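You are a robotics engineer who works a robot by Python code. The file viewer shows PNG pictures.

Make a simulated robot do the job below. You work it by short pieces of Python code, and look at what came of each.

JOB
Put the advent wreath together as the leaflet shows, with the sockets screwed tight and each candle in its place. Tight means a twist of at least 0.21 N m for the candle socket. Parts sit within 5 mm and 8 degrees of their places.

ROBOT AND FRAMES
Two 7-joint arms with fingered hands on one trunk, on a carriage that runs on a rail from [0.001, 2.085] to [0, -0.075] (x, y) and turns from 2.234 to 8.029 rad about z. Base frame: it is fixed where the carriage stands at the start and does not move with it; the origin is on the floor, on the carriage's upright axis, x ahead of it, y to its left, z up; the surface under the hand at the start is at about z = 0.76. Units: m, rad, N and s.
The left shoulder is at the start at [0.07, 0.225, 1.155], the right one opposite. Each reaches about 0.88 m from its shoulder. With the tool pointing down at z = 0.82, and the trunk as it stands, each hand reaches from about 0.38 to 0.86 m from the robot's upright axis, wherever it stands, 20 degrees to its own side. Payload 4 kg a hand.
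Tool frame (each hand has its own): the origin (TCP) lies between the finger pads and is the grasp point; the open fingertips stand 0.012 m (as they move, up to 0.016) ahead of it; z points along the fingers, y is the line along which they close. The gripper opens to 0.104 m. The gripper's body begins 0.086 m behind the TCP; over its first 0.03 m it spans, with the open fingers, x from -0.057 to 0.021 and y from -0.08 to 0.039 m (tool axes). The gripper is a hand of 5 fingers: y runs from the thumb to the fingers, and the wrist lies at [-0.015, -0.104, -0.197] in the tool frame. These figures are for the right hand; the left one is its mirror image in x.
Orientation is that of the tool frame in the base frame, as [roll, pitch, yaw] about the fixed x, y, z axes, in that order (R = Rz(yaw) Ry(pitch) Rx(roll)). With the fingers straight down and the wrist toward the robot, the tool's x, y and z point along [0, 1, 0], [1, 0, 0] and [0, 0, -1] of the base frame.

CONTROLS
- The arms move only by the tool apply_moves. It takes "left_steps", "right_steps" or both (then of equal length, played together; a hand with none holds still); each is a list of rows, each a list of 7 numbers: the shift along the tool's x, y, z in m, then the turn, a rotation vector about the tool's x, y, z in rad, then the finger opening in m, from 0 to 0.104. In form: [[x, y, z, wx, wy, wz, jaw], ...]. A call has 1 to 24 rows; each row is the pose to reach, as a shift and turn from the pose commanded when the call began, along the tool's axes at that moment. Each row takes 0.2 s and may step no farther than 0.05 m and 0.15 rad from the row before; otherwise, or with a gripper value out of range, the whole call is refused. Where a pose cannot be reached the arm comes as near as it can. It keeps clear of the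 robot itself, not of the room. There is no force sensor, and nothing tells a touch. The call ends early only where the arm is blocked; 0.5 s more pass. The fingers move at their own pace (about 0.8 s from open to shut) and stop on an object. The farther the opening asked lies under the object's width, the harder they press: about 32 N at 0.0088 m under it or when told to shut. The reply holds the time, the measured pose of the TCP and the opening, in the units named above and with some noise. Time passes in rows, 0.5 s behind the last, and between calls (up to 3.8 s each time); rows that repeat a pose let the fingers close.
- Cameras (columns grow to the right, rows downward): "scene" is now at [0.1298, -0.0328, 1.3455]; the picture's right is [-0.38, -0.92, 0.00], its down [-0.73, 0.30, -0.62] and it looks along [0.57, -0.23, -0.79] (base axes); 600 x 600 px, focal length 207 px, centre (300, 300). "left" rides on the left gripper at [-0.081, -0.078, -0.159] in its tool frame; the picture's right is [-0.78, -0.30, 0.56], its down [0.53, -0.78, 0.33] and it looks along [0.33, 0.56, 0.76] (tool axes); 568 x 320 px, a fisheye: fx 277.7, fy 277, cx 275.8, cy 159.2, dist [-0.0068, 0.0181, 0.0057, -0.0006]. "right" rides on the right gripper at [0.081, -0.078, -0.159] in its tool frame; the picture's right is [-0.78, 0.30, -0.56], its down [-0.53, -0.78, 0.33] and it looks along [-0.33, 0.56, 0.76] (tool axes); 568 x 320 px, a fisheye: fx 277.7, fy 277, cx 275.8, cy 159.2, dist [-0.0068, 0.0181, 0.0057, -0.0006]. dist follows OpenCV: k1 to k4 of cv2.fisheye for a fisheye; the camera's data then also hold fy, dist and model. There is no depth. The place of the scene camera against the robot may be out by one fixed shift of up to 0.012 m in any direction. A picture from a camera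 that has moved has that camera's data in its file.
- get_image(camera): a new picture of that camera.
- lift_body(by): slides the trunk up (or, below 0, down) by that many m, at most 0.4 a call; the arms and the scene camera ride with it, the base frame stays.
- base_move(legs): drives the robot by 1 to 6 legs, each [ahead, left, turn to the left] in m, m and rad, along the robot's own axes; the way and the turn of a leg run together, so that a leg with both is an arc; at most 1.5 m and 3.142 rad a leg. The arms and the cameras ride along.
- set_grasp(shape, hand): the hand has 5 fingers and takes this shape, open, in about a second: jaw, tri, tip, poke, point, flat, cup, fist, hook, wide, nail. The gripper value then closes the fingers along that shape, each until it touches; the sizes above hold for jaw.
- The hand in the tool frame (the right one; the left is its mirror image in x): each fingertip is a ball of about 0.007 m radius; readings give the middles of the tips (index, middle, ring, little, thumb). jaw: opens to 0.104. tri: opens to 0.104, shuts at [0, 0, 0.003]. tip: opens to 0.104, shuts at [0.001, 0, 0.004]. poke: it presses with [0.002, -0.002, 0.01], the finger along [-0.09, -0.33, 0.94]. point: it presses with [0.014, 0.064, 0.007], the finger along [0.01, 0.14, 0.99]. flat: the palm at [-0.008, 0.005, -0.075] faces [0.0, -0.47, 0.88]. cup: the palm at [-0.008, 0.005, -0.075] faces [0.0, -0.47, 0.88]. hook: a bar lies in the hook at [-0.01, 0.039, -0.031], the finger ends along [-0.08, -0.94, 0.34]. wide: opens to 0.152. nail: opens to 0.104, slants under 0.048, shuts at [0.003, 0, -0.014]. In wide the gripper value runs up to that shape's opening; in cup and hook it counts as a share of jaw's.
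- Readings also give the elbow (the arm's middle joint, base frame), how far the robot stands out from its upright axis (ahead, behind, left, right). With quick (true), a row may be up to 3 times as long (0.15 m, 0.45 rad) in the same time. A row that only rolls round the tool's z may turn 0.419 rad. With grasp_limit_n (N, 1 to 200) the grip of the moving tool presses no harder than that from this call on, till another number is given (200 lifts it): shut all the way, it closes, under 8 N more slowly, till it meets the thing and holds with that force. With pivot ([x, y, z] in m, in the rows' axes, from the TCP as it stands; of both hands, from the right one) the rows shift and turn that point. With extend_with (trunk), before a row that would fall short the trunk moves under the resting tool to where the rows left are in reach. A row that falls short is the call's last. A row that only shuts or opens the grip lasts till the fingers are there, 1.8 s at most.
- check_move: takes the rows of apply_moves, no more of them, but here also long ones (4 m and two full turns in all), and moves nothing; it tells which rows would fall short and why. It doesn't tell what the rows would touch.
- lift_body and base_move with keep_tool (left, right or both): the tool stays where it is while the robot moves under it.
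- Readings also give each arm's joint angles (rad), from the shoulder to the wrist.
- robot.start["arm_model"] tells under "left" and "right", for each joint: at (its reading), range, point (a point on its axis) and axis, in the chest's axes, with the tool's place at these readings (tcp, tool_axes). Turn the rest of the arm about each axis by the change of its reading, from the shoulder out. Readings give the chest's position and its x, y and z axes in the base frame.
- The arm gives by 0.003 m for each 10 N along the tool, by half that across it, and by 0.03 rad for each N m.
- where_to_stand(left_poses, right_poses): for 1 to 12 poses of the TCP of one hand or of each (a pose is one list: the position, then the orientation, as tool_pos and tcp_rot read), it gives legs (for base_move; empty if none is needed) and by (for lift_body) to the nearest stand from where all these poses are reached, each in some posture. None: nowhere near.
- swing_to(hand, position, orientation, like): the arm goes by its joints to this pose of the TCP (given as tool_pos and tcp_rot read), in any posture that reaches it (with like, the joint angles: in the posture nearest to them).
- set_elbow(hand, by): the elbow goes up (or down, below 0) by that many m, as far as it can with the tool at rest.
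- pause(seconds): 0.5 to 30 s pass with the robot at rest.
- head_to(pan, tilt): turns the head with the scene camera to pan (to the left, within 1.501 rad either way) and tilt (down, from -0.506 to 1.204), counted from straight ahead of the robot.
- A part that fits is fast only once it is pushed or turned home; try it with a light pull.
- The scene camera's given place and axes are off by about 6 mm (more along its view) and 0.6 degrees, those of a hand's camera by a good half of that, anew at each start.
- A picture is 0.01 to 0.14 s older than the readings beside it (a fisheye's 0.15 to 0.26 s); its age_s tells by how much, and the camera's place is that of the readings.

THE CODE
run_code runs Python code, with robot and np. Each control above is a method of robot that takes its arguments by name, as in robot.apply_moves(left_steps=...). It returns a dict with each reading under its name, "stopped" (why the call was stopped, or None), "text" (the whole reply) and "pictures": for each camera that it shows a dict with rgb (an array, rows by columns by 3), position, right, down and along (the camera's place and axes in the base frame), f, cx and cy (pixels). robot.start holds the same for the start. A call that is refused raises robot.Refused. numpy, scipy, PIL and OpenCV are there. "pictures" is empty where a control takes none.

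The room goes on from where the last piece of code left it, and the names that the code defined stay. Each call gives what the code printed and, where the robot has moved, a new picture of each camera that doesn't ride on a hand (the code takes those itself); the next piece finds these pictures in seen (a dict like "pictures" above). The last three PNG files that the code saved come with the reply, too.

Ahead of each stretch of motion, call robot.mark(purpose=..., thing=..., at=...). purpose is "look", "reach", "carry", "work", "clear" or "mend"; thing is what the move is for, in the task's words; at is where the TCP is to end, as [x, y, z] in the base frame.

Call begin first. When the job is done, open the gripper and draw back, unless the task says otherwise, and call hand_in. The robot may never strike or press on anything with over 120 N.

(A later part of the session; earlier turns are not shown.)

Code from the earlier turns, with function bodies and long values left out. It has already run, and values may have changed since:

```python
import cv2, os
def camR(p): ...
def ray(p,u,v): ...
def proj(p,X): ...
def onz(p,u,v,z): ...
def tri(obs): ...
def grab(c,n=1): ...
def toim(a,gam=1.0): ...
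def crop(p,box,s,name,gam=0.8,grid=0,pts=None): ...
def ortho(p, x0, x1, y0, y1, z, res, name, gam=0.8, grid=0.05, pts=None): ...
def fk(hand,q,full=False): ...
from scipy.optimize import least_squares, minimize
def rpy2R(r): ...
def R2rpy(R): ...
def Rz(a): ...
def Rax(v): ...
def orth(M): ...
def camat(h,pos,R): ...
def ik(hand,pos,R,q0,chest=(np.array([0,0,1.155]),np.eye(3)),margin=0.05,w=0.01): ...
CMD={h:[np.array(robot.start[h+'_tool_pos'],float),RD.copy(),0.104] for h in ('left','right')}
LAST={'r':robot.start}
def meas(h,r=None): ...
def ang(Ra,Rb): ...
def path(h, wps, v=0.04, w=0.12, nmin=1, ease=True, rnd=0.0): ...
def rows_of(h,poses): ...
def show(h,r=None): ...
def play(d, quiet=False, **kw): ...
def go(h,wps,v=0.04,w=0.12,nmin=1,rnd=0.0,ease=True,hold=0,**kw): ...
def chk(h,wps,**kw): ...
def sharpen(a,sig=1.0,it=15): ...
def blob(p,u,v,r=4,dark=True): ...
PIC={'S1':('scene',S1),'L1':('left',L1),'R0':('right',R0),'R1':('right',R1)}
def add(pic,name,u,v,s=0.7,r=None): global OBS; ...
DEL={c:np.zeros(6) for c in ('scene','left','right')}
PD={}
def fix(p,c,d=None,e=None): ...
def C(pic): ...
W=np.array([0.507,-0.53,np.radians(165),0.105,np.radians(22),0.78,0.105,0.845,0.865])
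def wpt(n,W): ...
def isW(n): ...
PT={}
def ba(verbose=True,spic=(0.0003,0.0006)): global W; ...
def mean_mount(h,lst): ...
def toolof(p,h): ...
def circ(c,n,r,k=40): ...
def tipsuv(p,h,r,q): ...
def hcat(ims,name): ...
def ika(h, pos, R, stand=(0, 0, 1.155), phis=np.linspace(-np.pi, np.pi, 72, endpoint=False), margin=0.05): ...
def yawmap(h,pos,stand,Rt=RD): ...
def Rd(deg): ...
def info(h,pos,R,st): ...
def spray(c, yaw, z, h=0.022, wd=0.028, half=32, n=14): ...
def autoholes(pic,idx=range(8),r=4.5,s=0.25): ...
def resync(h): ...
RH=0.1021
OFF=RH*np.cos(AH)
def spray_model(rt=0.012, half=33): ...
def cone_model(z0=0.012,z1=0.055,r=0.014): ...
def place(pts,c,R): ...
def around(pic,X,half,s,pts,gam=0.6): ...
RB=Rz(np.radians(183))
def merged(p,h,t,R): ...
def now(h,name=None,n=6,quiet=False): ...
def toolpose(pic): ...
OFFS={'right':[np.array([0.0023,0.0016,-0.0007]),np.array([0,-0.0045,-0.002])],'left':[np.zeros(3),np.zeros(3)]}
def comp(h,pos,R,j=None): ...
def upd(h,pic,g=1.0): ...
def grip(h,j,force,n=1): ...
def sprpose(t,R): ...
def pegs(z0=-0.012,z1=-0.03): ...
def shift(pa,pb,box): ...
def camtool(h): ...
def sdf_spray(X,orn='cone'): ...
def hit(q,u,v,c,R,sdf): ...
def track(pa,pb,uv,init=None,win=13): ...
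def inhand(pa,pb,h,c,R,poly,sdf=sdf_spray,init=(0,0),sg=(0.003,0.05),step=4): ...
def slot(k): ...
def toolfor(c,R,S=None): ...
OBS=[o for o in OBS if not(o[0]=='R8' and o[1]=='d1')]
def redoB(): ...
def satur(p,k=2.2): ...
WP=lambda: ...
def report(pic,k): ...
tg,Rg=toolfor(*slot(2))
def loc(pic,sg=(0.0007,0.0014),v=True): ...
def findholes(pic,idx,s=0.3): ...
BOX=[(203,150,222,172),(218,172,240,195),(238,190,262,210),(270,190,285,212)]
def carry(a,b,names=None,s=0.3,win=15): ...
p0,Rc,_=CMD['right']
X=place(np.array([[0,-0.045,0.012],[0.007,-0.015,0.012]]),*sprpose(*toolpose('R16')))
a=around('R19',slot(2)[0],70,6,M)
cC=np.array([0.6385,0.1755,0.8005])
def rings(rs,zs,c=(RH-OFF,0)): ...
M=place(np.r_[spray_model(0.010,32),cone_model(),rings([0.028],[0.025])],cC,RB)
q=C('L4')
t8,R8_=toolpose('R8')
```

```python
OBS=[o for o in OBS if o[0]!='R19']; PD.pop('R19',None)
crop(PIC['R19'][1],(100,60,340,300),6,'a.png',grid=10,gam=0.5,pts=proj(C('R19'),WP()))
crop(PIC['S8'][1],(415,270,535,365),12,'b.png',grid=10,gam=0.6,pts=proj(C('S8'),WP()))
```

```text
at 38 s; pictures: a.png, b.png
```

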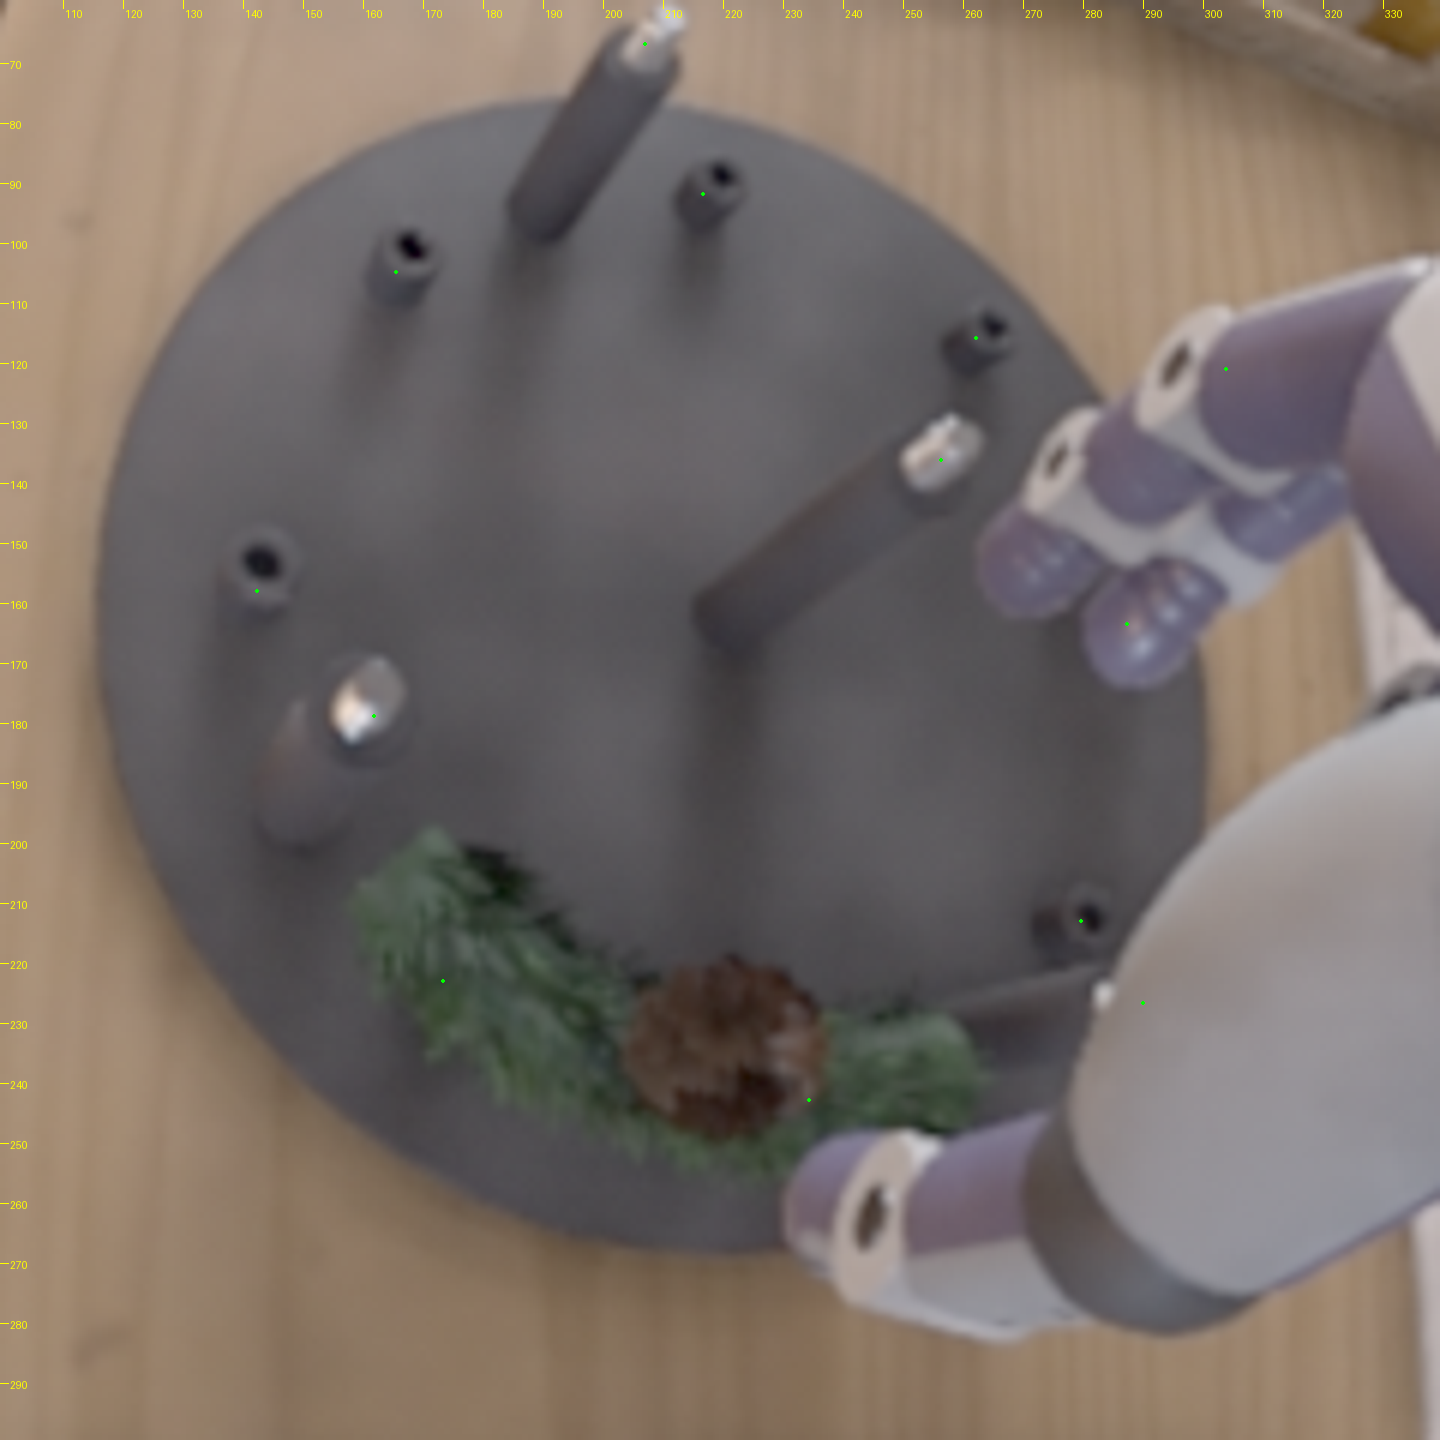

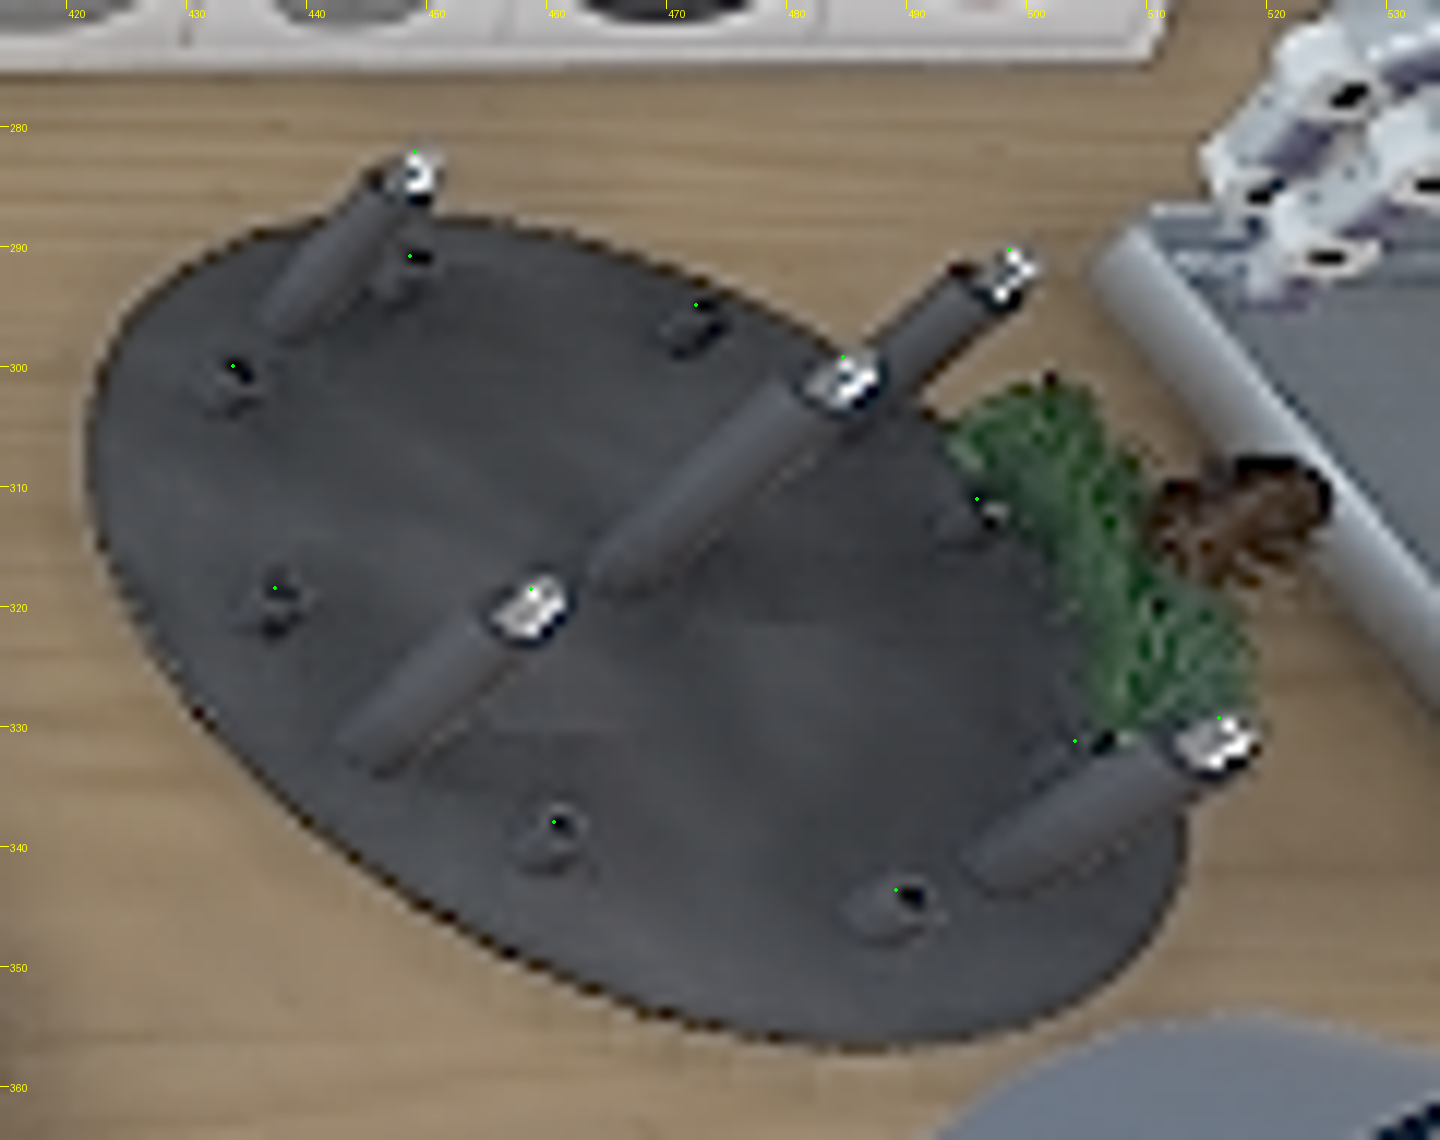

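```python
now('right','R20')
print(shift(PIC['R19'][1],PIC['R20'][1],(130,80,270,200)))
print(PIC['R19'][1]['position'],PIC['R20'][1]['position'])
for box in [(420,280,455,305),(452,330,470,346),(480,338,515,358),(490,286,504,298),(510,326,522,338)]:
    print(box,shift(PIC['S3'][1],PIC['S8'][1],box),shift(PIC['S4'][1],PIC['S8'][1],box))
print('tray',shift(PIC['S3'][1],PIC['S8'][1],(320,300,420,370)),PIC['S3'][1]['position'],PIC['S8'][1]['position'],PIC['S3'][1]['along'],PIC['S8'][1]['along'])
```

```text
right R20 tool [ 0.4756 -0.6033  0.9201] err mm [-2.6  4.4  2.8] rot [-0.0007 -0.0074 -0.005 ]
[0. 0. 1.]
[ 0.3677 -0.6415  1.0774] [ 0.3677 -0.6415  1.0774]
(420, 280, 455, 305) [0.19 0.03 0.81] [ 0.87 -0.98  0.69]
(452, 330, 470, 346) [ 0.79 -0.05  0.65] [ 0.22 -0.93  0.51]
(480, 338, 515, 358) [ 0.48 -0.07  0.75] [-5.13 -0.71  0.16]
(490, 286, 504, 298) [0.37 0.04 0.67] [-3.97  7.11  0.33]
(510, 326, 522, 338) [ 0.73 -0.17  0.66] [-2.52 -4.71  0.48]
tray [ 0.35 -0.27  0.75] [0.1328 0.0168 1.3446] [0.1323 0.0175 1.3425] [ 0.6166 -0.0076 -0.7872] [ 0.6169 -0.0076 -0.787 ]
at 38 s; pictures: none, as the robot has not moved
```

```python
del PIC['R20']
def orth_arr(p,x0,x1,y0,y1,z,res):
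    xs=np.arange(x1,x0,-res); ys=np.arange(y1,y0,-res); X,Y=np.meshgrid(xs,ys,indexing='ij')
    uv=proj(p,np.stack([X.ravel(),Y.ravel(),np.full(X.size,z)],1)).astype(np.float32)
    return cv2.remap(np.asarray(p['rgb'],np.float32),uv[:,0].reshape(X.shape),uv[:,1].reshape(X.shape),cv2.INTER_CUBIC)
ims=[]
for k in ('R9','R19','R2'):
    a=orth_arr(C(k),0.28,0.74,-0.72,-0.26,0.762,0.0008).mean(2)
    a=a/(cv2.GaussianBlur(a,(0,0),12)+3); ims.append(toim(np.clip((a-1)*600+128,0,255)))
hcat([i.convert('RGB') for i in ims],'a.png')
crop(PIC['R19'][1],(0,0,568,320),3,'b.png',grid=20,gam=0.6,pts=proj(C('R19'),list(PT.values())+WP()))
crop(PIC['R9'][1],(0,0,568,320),3,'c.png',grid=20,gam=0.6,pts=proj(C('R9'),list(PT.values())+WP()))
```

```text
at 38 s; pictures: a.png, b.png, c.png
```

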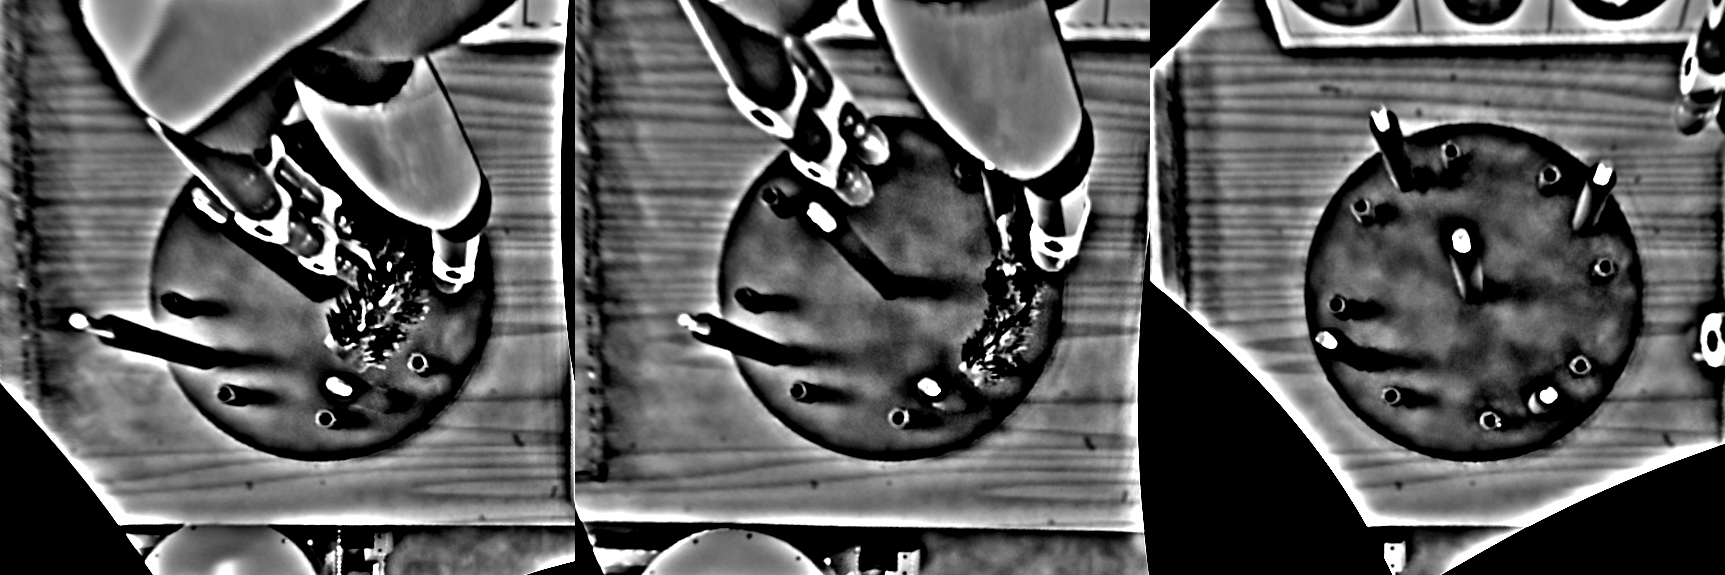

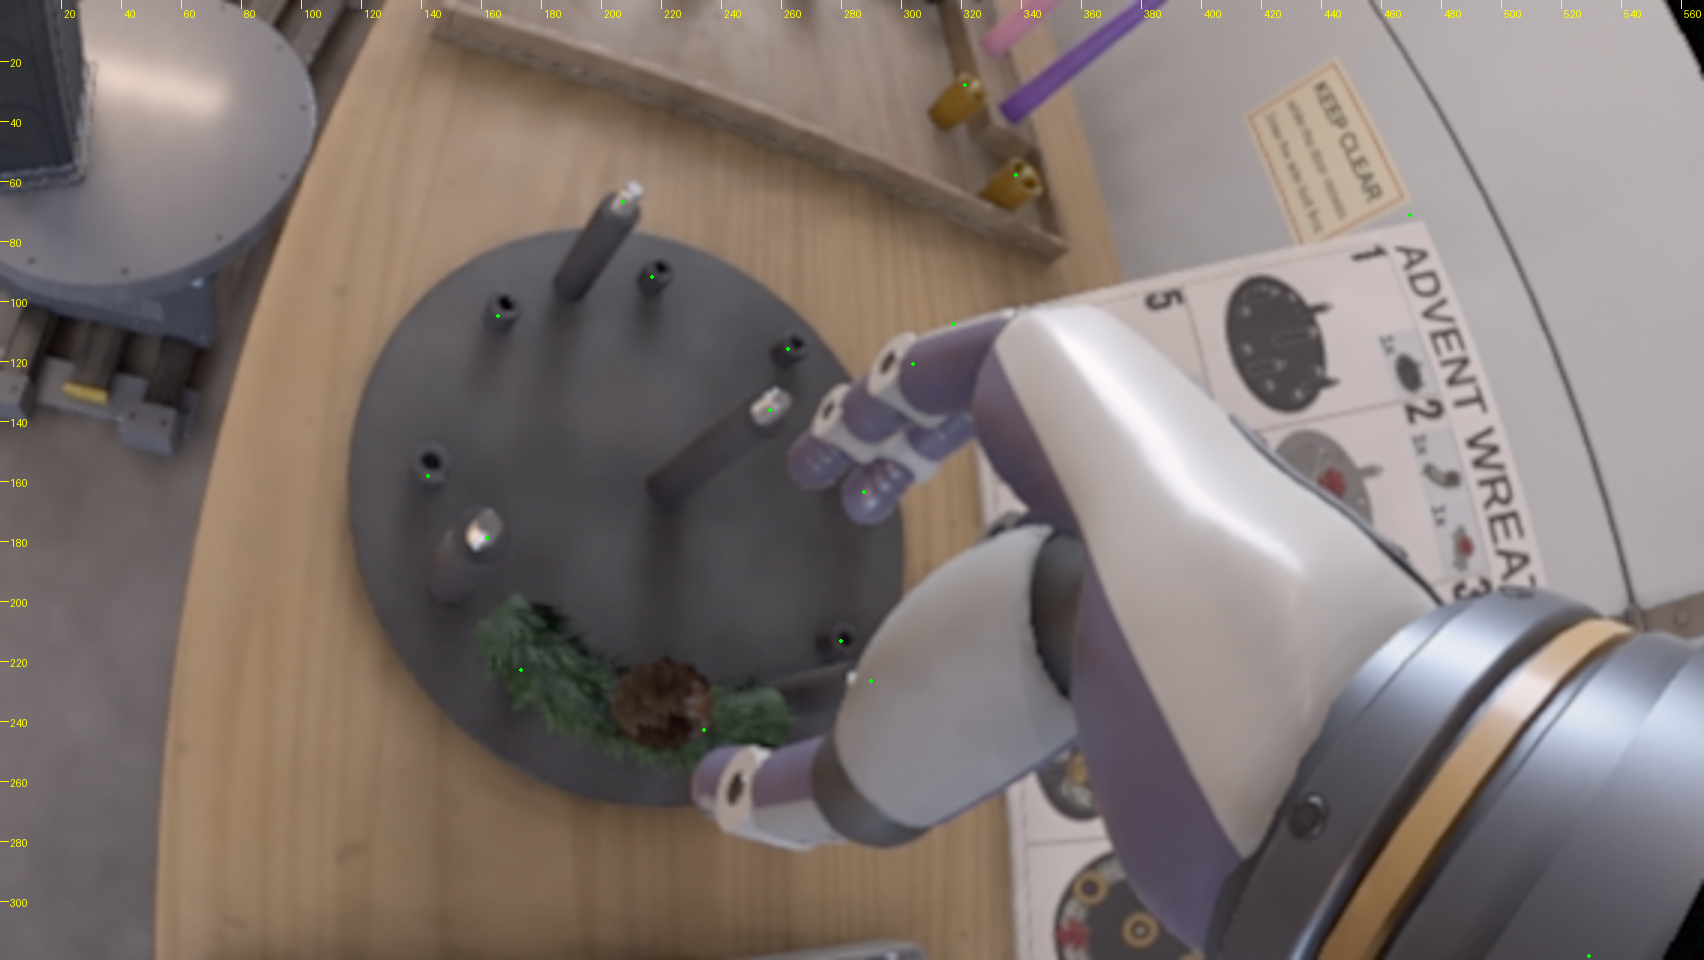

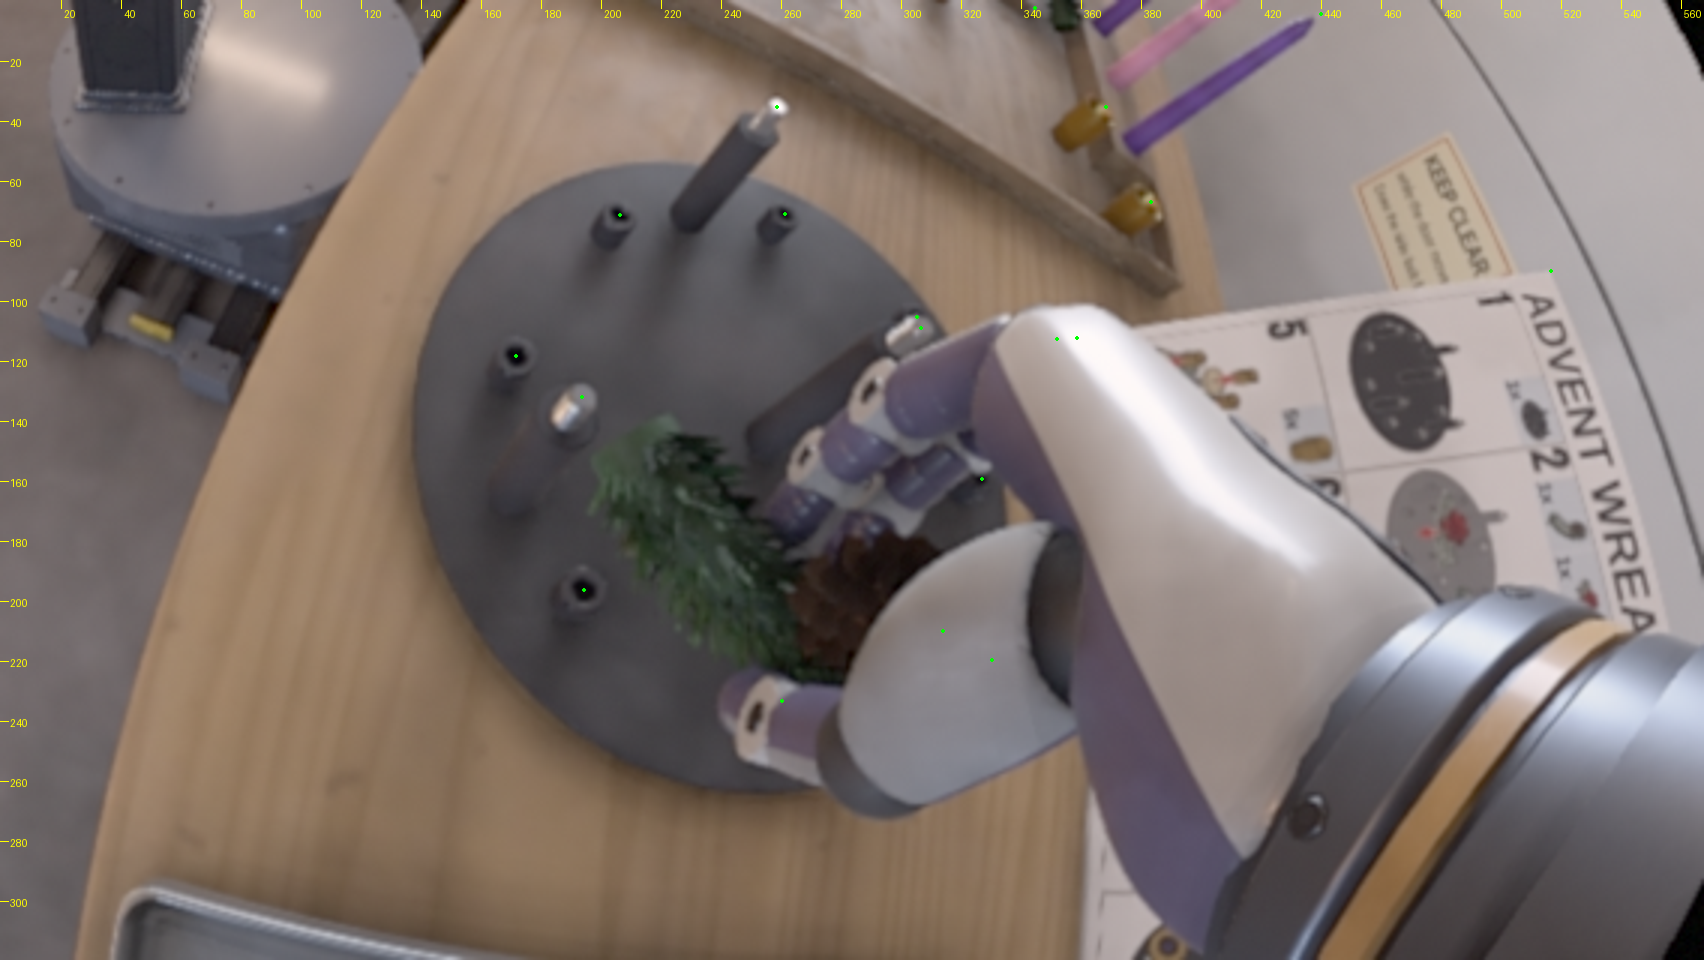

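```python
r=robot.pause(seconds=0.5); LAST['r']=r; show('right')
now('right','R20')
for box in [(130,80,180,170),(200,70,275,130),(430,20,480,110)]: print(shift(PIC['R19'][1],PIC['R20'][1],box))
crop(PIC['R20'][1],(100,40,340,280),5,'a.png',grid=10,gam=0.5,pts=proj(C('R20'),WP()))
```

```text
right t 38.2 pos [ 0.4762 -0.6034  0.9194] err mm [-2.   4.2  2.1] rot err [ 0.001 -0.006 -0.005] gap 0.0698 q [2.316, 1.962, -1.88, 0.976, 1.785, -1.805, -1.616] stopped None
right R20 tool [ 0.4758 -0.6032  0.9197] err mm [-2.4  4.4  2.4] rot [ 0.0008 -0.0065 -0.0039]
[-2.    2.8   0.91]
[-2.62  1.27  0.88]
[-3.35 -2.86  0.93]
at 38 s; pictures: scene, a.png
```

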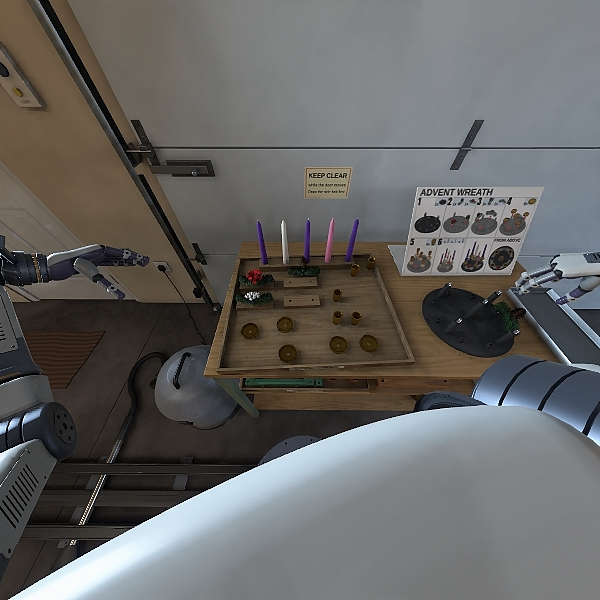

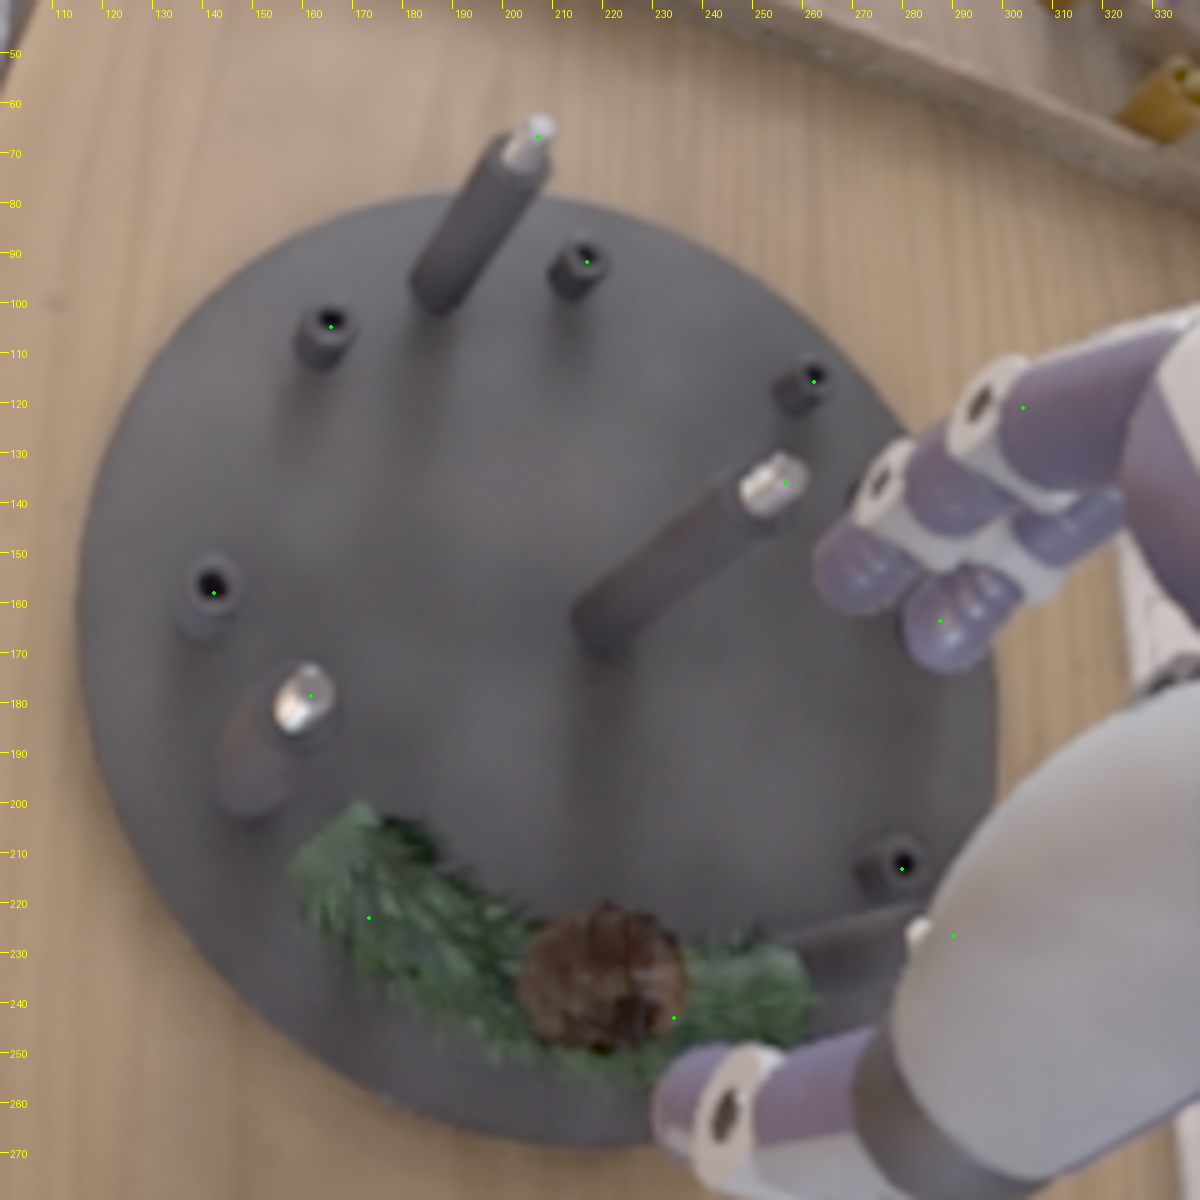

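```python
import inspect
LOOSE={k:(0.0012,0.003) for k in ['R1','R2','R3','R4','R5','R6','R8','R9','R10','R11','R12','R14','R17','L2','L3']}
def ba(verbose=True,spic=(0.0005,0.001),skip=()):
    global W
    obs=[o for o in OBS if o[0] not in skip]
    cnt={}
    for o in obs: cnt[o[1]]=cnt.get(o[1],0)+1
    names=sorted(n for n in cnt if not isW(n) and cnt[n]>1)
    obs=[o for o in obs if isW(o[1]) or o[1] in names]
    pics=sorted(set(o[0] for o in obs)); cams=['scene','left','right']
    for n in names:
        if n not in PT: PT[n]=tri([(C(o[0]),o[2],o[3]) for o in obs if o[1]==n])[0]
    x0=np.r_[np.concatenate([DEL[c] for c in cams]),W,np.concatenate([PD.get(k,np.zeros(6)) for k in pics]),np.concatenate([PT[n] for n in names])]
    sg=np.r_[[0.006]*2,0.008,[0.008]*3,([0.003]*3+[0.005]*3)*2]
    sp=np.concatenate([np.repeat(LOOSE.get(k,spic),3) for k in pics])
    i1=27+6*len(pics)
    by={k:[o for o in obs if o[0]==k] for k in pics}; ni={n:i for i,n in enumerate(names)}
    def f(x,det=False):
        D={c:x[6*i:6*i+6] for i,c in enumerate(cams)}; w=x[18:27]; X=x[i1:].reshape(-1,3); res=[];dd=[]
        wp={n:wpt(n,w) for n in ['h%d'%i for i in range(8)]+['p0','p1','p2','p3','pc']}
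        for j,k in enumerate(pics):
            c,p=PIC[k]; q=fix(p,c,D[c],x[27+6*j:33+6*j])
            P3=np.array([wp[o[1]] if isW(o[1]) else X[ni[o[1]]] for o in by[k]])
            e=proj(q,P3)-np.array([o[2:4] for o in by[k]]); res.append((e/np.array([o[4] for o in by[k]])[:,None]).ravel())
            if det: dd+= [(o[0],o[1],ee.round(1),o[4]) for o,ee in zip(by[k],e)]
        if det: return dd
        return np.r_[np.concatenate(res),x[:18]/sg,x[27:i1]/sp]
    s=least_squares(f,x0,x_scale=0.001,loss='soft_l1',f_scale=2.0,max_nfev=12); x=s.x
    sd=np.sqrt(np.diag(np.linalg.inv(s.jac.T@s.jac)))
    for i,c in enumerate(cams): DEL[c]=x[6*i:6*i+6].copy()
    W=x[18:27].copy()
    for j,k in enumerate(pics): PD[k]=x[27+6*j:33+6*j].copy()
    for n in names: PT[n]=x[i1+3*ni[n]:i1+3*ni[n]+3].copy()
    if verbose:
        print('cost',round(s.cost,1),'nobs',len(obs))
        for i,c in enumerate(cams): print(c,(DEL[c]*1000).round(1),'sd',(sd[6*i:6*i+6]*1000).round(1))
        print('W',W,'deg',np.degrees(W[[2,4]]),'sd',(sd[18:27]*1000).round(1))
        if verbose>1:
            for n in names: print(n,PT[n],(sd[i1+3*ni[n]:i1+3*ni[n]+3]*1000).round(1))
        print('big',[d for d in f(x,True) if np.abs(d[2]).max()>2.2*d[3]])
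OBS=[o for o in OBS if o[0] not in ('R11','R12','R14','R17')]
for n,uv in {'h0':(262.3,114.5),'h1':(217,90.5),'h2':(165.7,103.3),'h3':(142,156.5),'h6':(280.3,212.2)}.items(): add('R20',n,*uv,0.3,r=3.3 if n!='h3' else 4.5)
add('R20','p1',207.5,65,0.5); add('R20','p2',162,177,0.5); add('R20','pc',257.3,134.6,0.6)
PIC['S8']=('scene',grab('scene',12))
for n,uv in {'h0':(434.3,300.4),'h1':(438,318.9),'h2':(461.2,338.1),'h3':(490.1,344.1),'h6':(473.3,295),'h7':(449.5,291)}.items(): add('S8',n,*uv,0.5)
for n,uv in {'p0':(450,282.8),'p1':(459.8,319),'p2':(517.3,330.2),'p3':(499.7,291),'pc':(486,299.8)}.items(): add('S8',n,*uv,0.8)
ba(2)
M=place(np.r_[spray_model(0.010,32),cone_model()],*slot(2))
hcat([around('R20',slot(2)[0],70,6,M),around('S8',slot(2)[0],35,12,M)],'a.png')
```

```text
cost 51.4 nobs 189
scene [  0.2   4.5   6.   -2.4  -9.2 -13.1] sd [2.7 2.6 1.8 3.6 3.2 1.8]
left [ 0.2  3.8  3.5 -2.6  4.5  5.4] sd [1.5 1.7 1.6 3.  2.7 2.5]
right [ 4.5  1.5 -2.1 -5.9  4.9 -4.7] sd [0.9 1.  1.2 1.6 1.6 1.5]
W [ 0.5038 -0.5174  2.8999  0.102   0.3846  0.7839  0.1018  0.8433  0.8645] deg [166.1531  22.0342] sd [0.6 0.6 1.9 0.2 0.6 1.6 0.3 1.5 1.5]
bA0 [0.645  0.0587 0.7839] [1.1 0.8 1.4]
bA1 [ 0.6489 -0.0178  0.7841] [1.  0.8 1.4]
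bB0 [0.5591 0.0544 0.7848] [1.2 0.9 2.1]
bB1 [ 0.5645 -0.024   0.7835] [1.6 1.7 2.2]
d1 [0.4727 0.068  0.7714] [1.  0.9 1.6]
d2 [0.3773 0.056  0.7733] [1.2 1.1 1.8]
d3 [ 0.404  -0.0936  0.7709] [1.1 1.3 1.8]
kA0 [0.6647 0.0817 0.7847] [1.6 1.  2.3]
kA1 [ 0.6724 -0.0394  0.7836] [1.6 1.  2.6]
kA2 [ 0.6292 -0.0417  0.7828] [1.2 1.  2.1]
kA3 [0.6221 0.0794 0.7845] [1.4 0.9 2.1]
kB0 [0.5753 0.0783 0.794 ] [3.7 0.9 6.6]
kB3 [0.5367 0.0756 0.7845] [1.3 0.8 3.3]
lf0 [ 0.8472 -0.3655  1.0279] [2.2 1.1 1.8]
lf1 [ 0.8485 -0.7856  1.0283] [7.3 3.7 2.5]
lf2 [ 0.7014 -0.7873  0.769 ] [2.7 2.5 3.1]
lf3 [ 0.6991 -0.3672  0.7664] [1.2 1.  2. ]
w0 [0.7365 0.1554 0.9757] [1.8 1.5 1.8]
w1 [0.7422 0.0757 0.9754] [1.5 1.3 1.6]
w2 [ 0.7465 -0.0053  0.9751] [1.5 1.3 1.7]
w3 [ 0.7502 -0.0846  0.9757] [1.7 1.3 1.7]
w4 [ 0.754  -0.1644  0.975 ] [1.5 1.2 1.8]
big []
at 38 s; pictures: a.png
```

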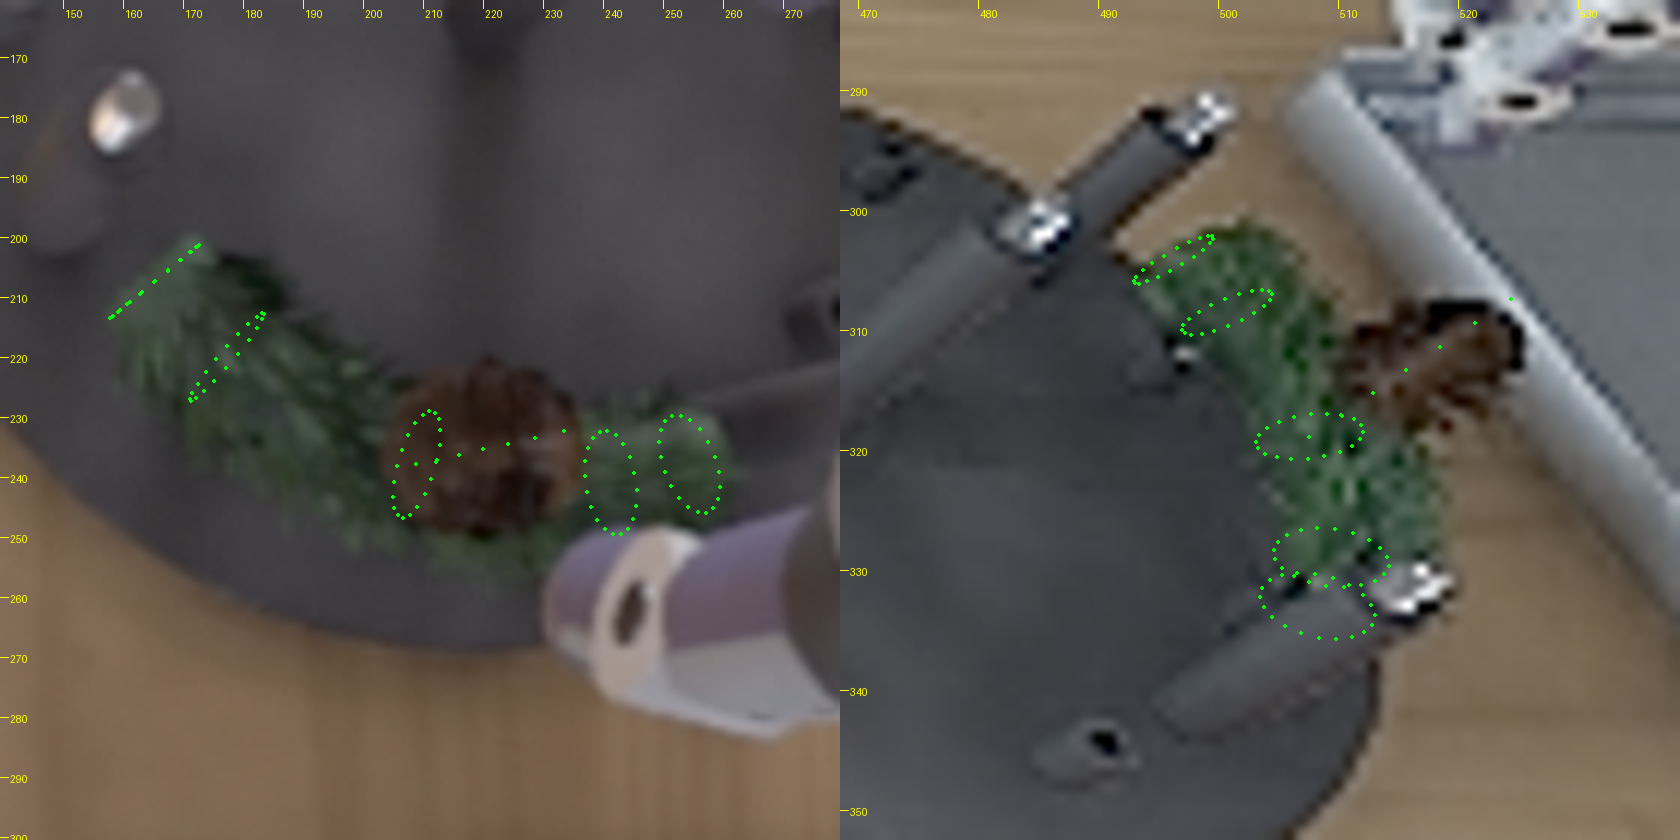

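```python
cC=np.array([0.6402,0.1768,0.8005]); gC=cC+RB@np.array([RH-OFF,0,0])+[0,0,0.024]
print(gC)
OFFS['right']=[np.array([0.002,0.0015,0.0]),np.array([0.001,-0.005,0.0])]
robot.mark(purpose='reach',thing='bow spray',at=gC.tolist())
wps=[comp('right',(0.52,-0.35,0.93),Rd(40),0.075),comp('right',(0.60,0.08,0.92),Rd(6),0.078),comp('right',gC+[0,-0.005,0.062],Rd(3),0.078)]
chk('right',wps,rnd=1.5)
go('right',wps,rnd=1.5,hold=1)
now('right','R21')
M=place(np.r_[spray_model(0.010,32),cone_model(),rings([0.027],[0.028])],cC,RB)
crop(PIC['R21'][1],(100,20,400,320),5,'a.png',grid=20,gam=0.6,pts=proj(C('R21'),np.r_[M,list(PT.values())]))
```

```text
[0.6328 0.1764 0.8245]
every row is in reach
right fingertips at the last pose, as now bent (base frame): [[0.674, 0.184, 0.884], [0.675, 0.166, 0.884], [0.627, 0.148, 0.944], [0.626, 0.137, 0.95], [0.591, 0.171, 0.885]]
right t 43.2 pos [0.632  0.1727 0.8856] err mm [ 1.2  2.8 -0.9] rot err [ 0.004 -0.004 -0.004] gap 0.0785 q [1.676, 0.333, -1.932, 1.489, 1.021, -1.244, 1.669] stopped None
right R21 tool [0.6322 0.1729 0.886 ] err mm [ 1.4  3.  -0.5] rot [ 0.0024 -0.004  -0.0036]
at 43 s; pictures: scene, a.png
```

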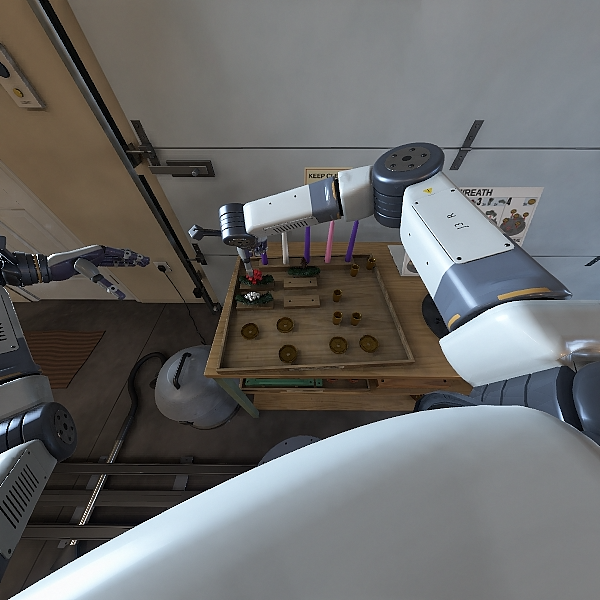

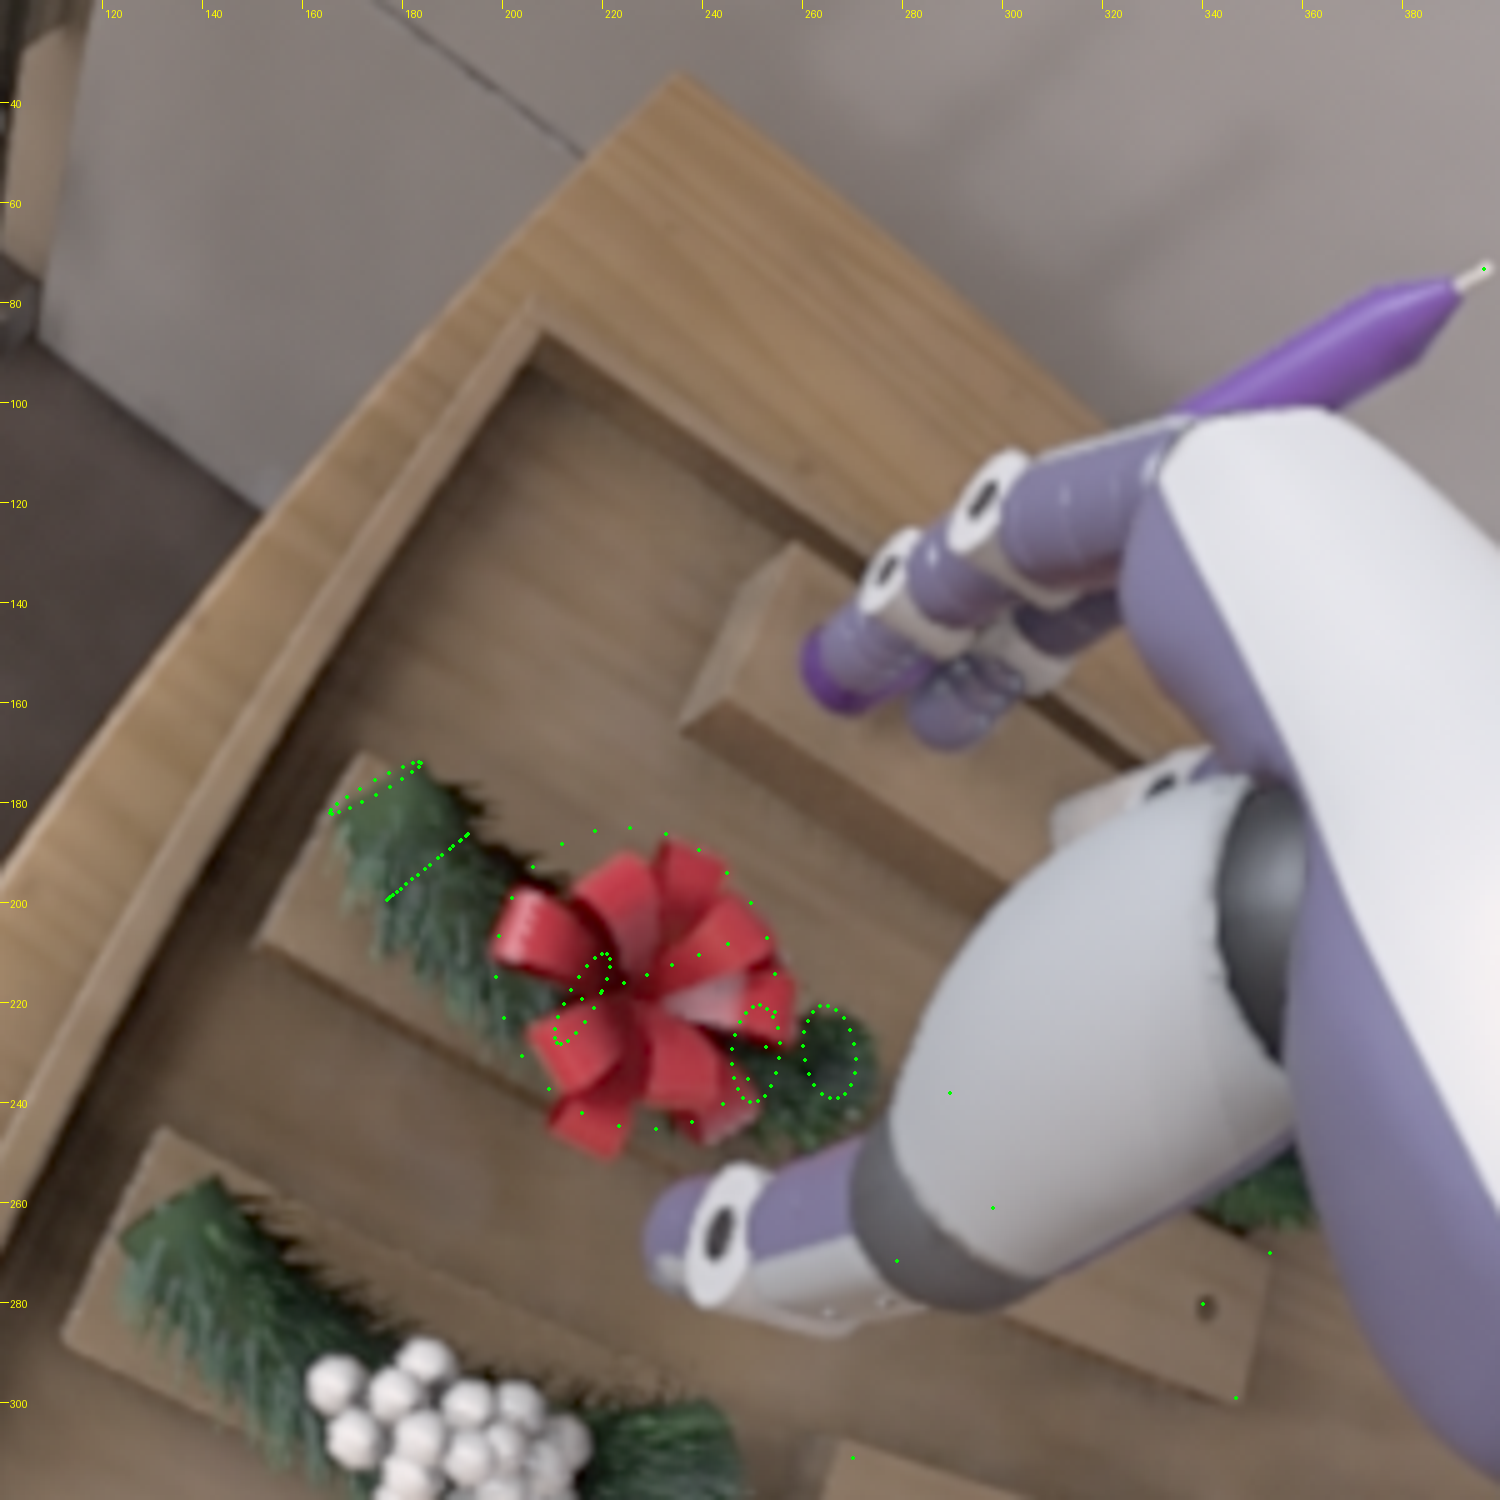

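```python
add('R21','bA1',340.7,281,0.3,r=3.8); add('R21','w0',396.8,72.8,0.8); add('R21','kA2',347,299.5,0.8); add('R21','kA1',354.5,270.3,0.8)
loc('R21')
q=C('R21'); zb=0.7841
for uv in [(150.5,207.5),(172,169.3),(111.9,286),(132,245)]: print(onz(q,*uv,zb))
for k,uvs in [('R4',[(36.3,40.2),(104.5,91.5),(127,67),(60.2,146),(83.5,117)]),('R5',[(166,114),(186,90),(121.5,180),(145.3,145.5)])]:
    print(k,[onz(C(k),*uv,zb)[:2].round(4).tolist() for uv in uvs])
upd('right','R21')
go('right',[comp('right',gC+[0,0,0.03],Rd(3),0.074),comp('right',gC,Rd(3),0.072)],v=0.02,hold=1)
now('right','R22')
grip('right',0.036,20,n=2)
now('right','R23')
M=place(np.r_[spray_model(0.010,32),cone_model()],cC,RB)
hcat([crop(PIC[k][1],(160,110,340,290),5,None,grid=20,gam=0.6,pts=proj(C(k),M)) for k in ('R22','R23')],'a.png')
```

```text
R21 PD [-0.3 -0.1  0.6  0.9 -0.9  0.5] res [[-0.2, -0.3], [0.4, 0.6], [0.3, 0.0], [-0.4, 0.2]]
[0.6121 0.2351 0.7841]
[0.6574 0.2373 0.7841]
[0.5299 0.2306 0.7841]
[0.5721 0.2324 0.7841]
R4 [[0.6148, 0.2341], [0.6186, 0.1142], [0.6641, 0.1171], [0.5372, 0.1097], [0.5785, 0.1112]]
R5 [[0.617, 0.1151], [0.6563, 0.1155], [0.5353, 0.1109], [0.5759, 0.1118]]
offs [ 1.8  3.3 -1.2] [ 0.0036 -0.0044 -0.0032]
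right t 45.0 pos [0.6335 0.1755 0.8256] err mm [ 2.6  2.4 -0.1] rot err [-0.004 -0.004 -0.005] gap 0.0737 q [1.595, 0.286, -2.0, 1.421, 0.958, -1.173, 1.724] stopped None
right R22 tool [0.6331 0.1759 0.8254] err mm [ 2.2  2.8 -0.3] rot [-0.0053 -0.0038 -0.0057]
right t 46.7 pos [0.6333 0.1756 0.8255] err mm [ 2.4  2.5 -0.2] rot err [-0.005 -0.005 -0.008] gap 0.0375 q [1.595, 0.286, -1.998, 1.419, 0.96, -1.175, 1.723] stopped None
[[0.0094, 0.0245, 0.0039], [-0.0091, 0.0261, 0.0039], [-0.0239, -0.0073, -0.063], [-0.0357, -0.007, -0.0678], [-0.0005, -0.0305, 0.0035]]
right R23 tool [0.6329 0.176  0.8254] err mm [ 2.   2.9 -0.3] rot [-0.006  -0.0038 -0.0079]
at 47 s; pictures: scene, a.png
```

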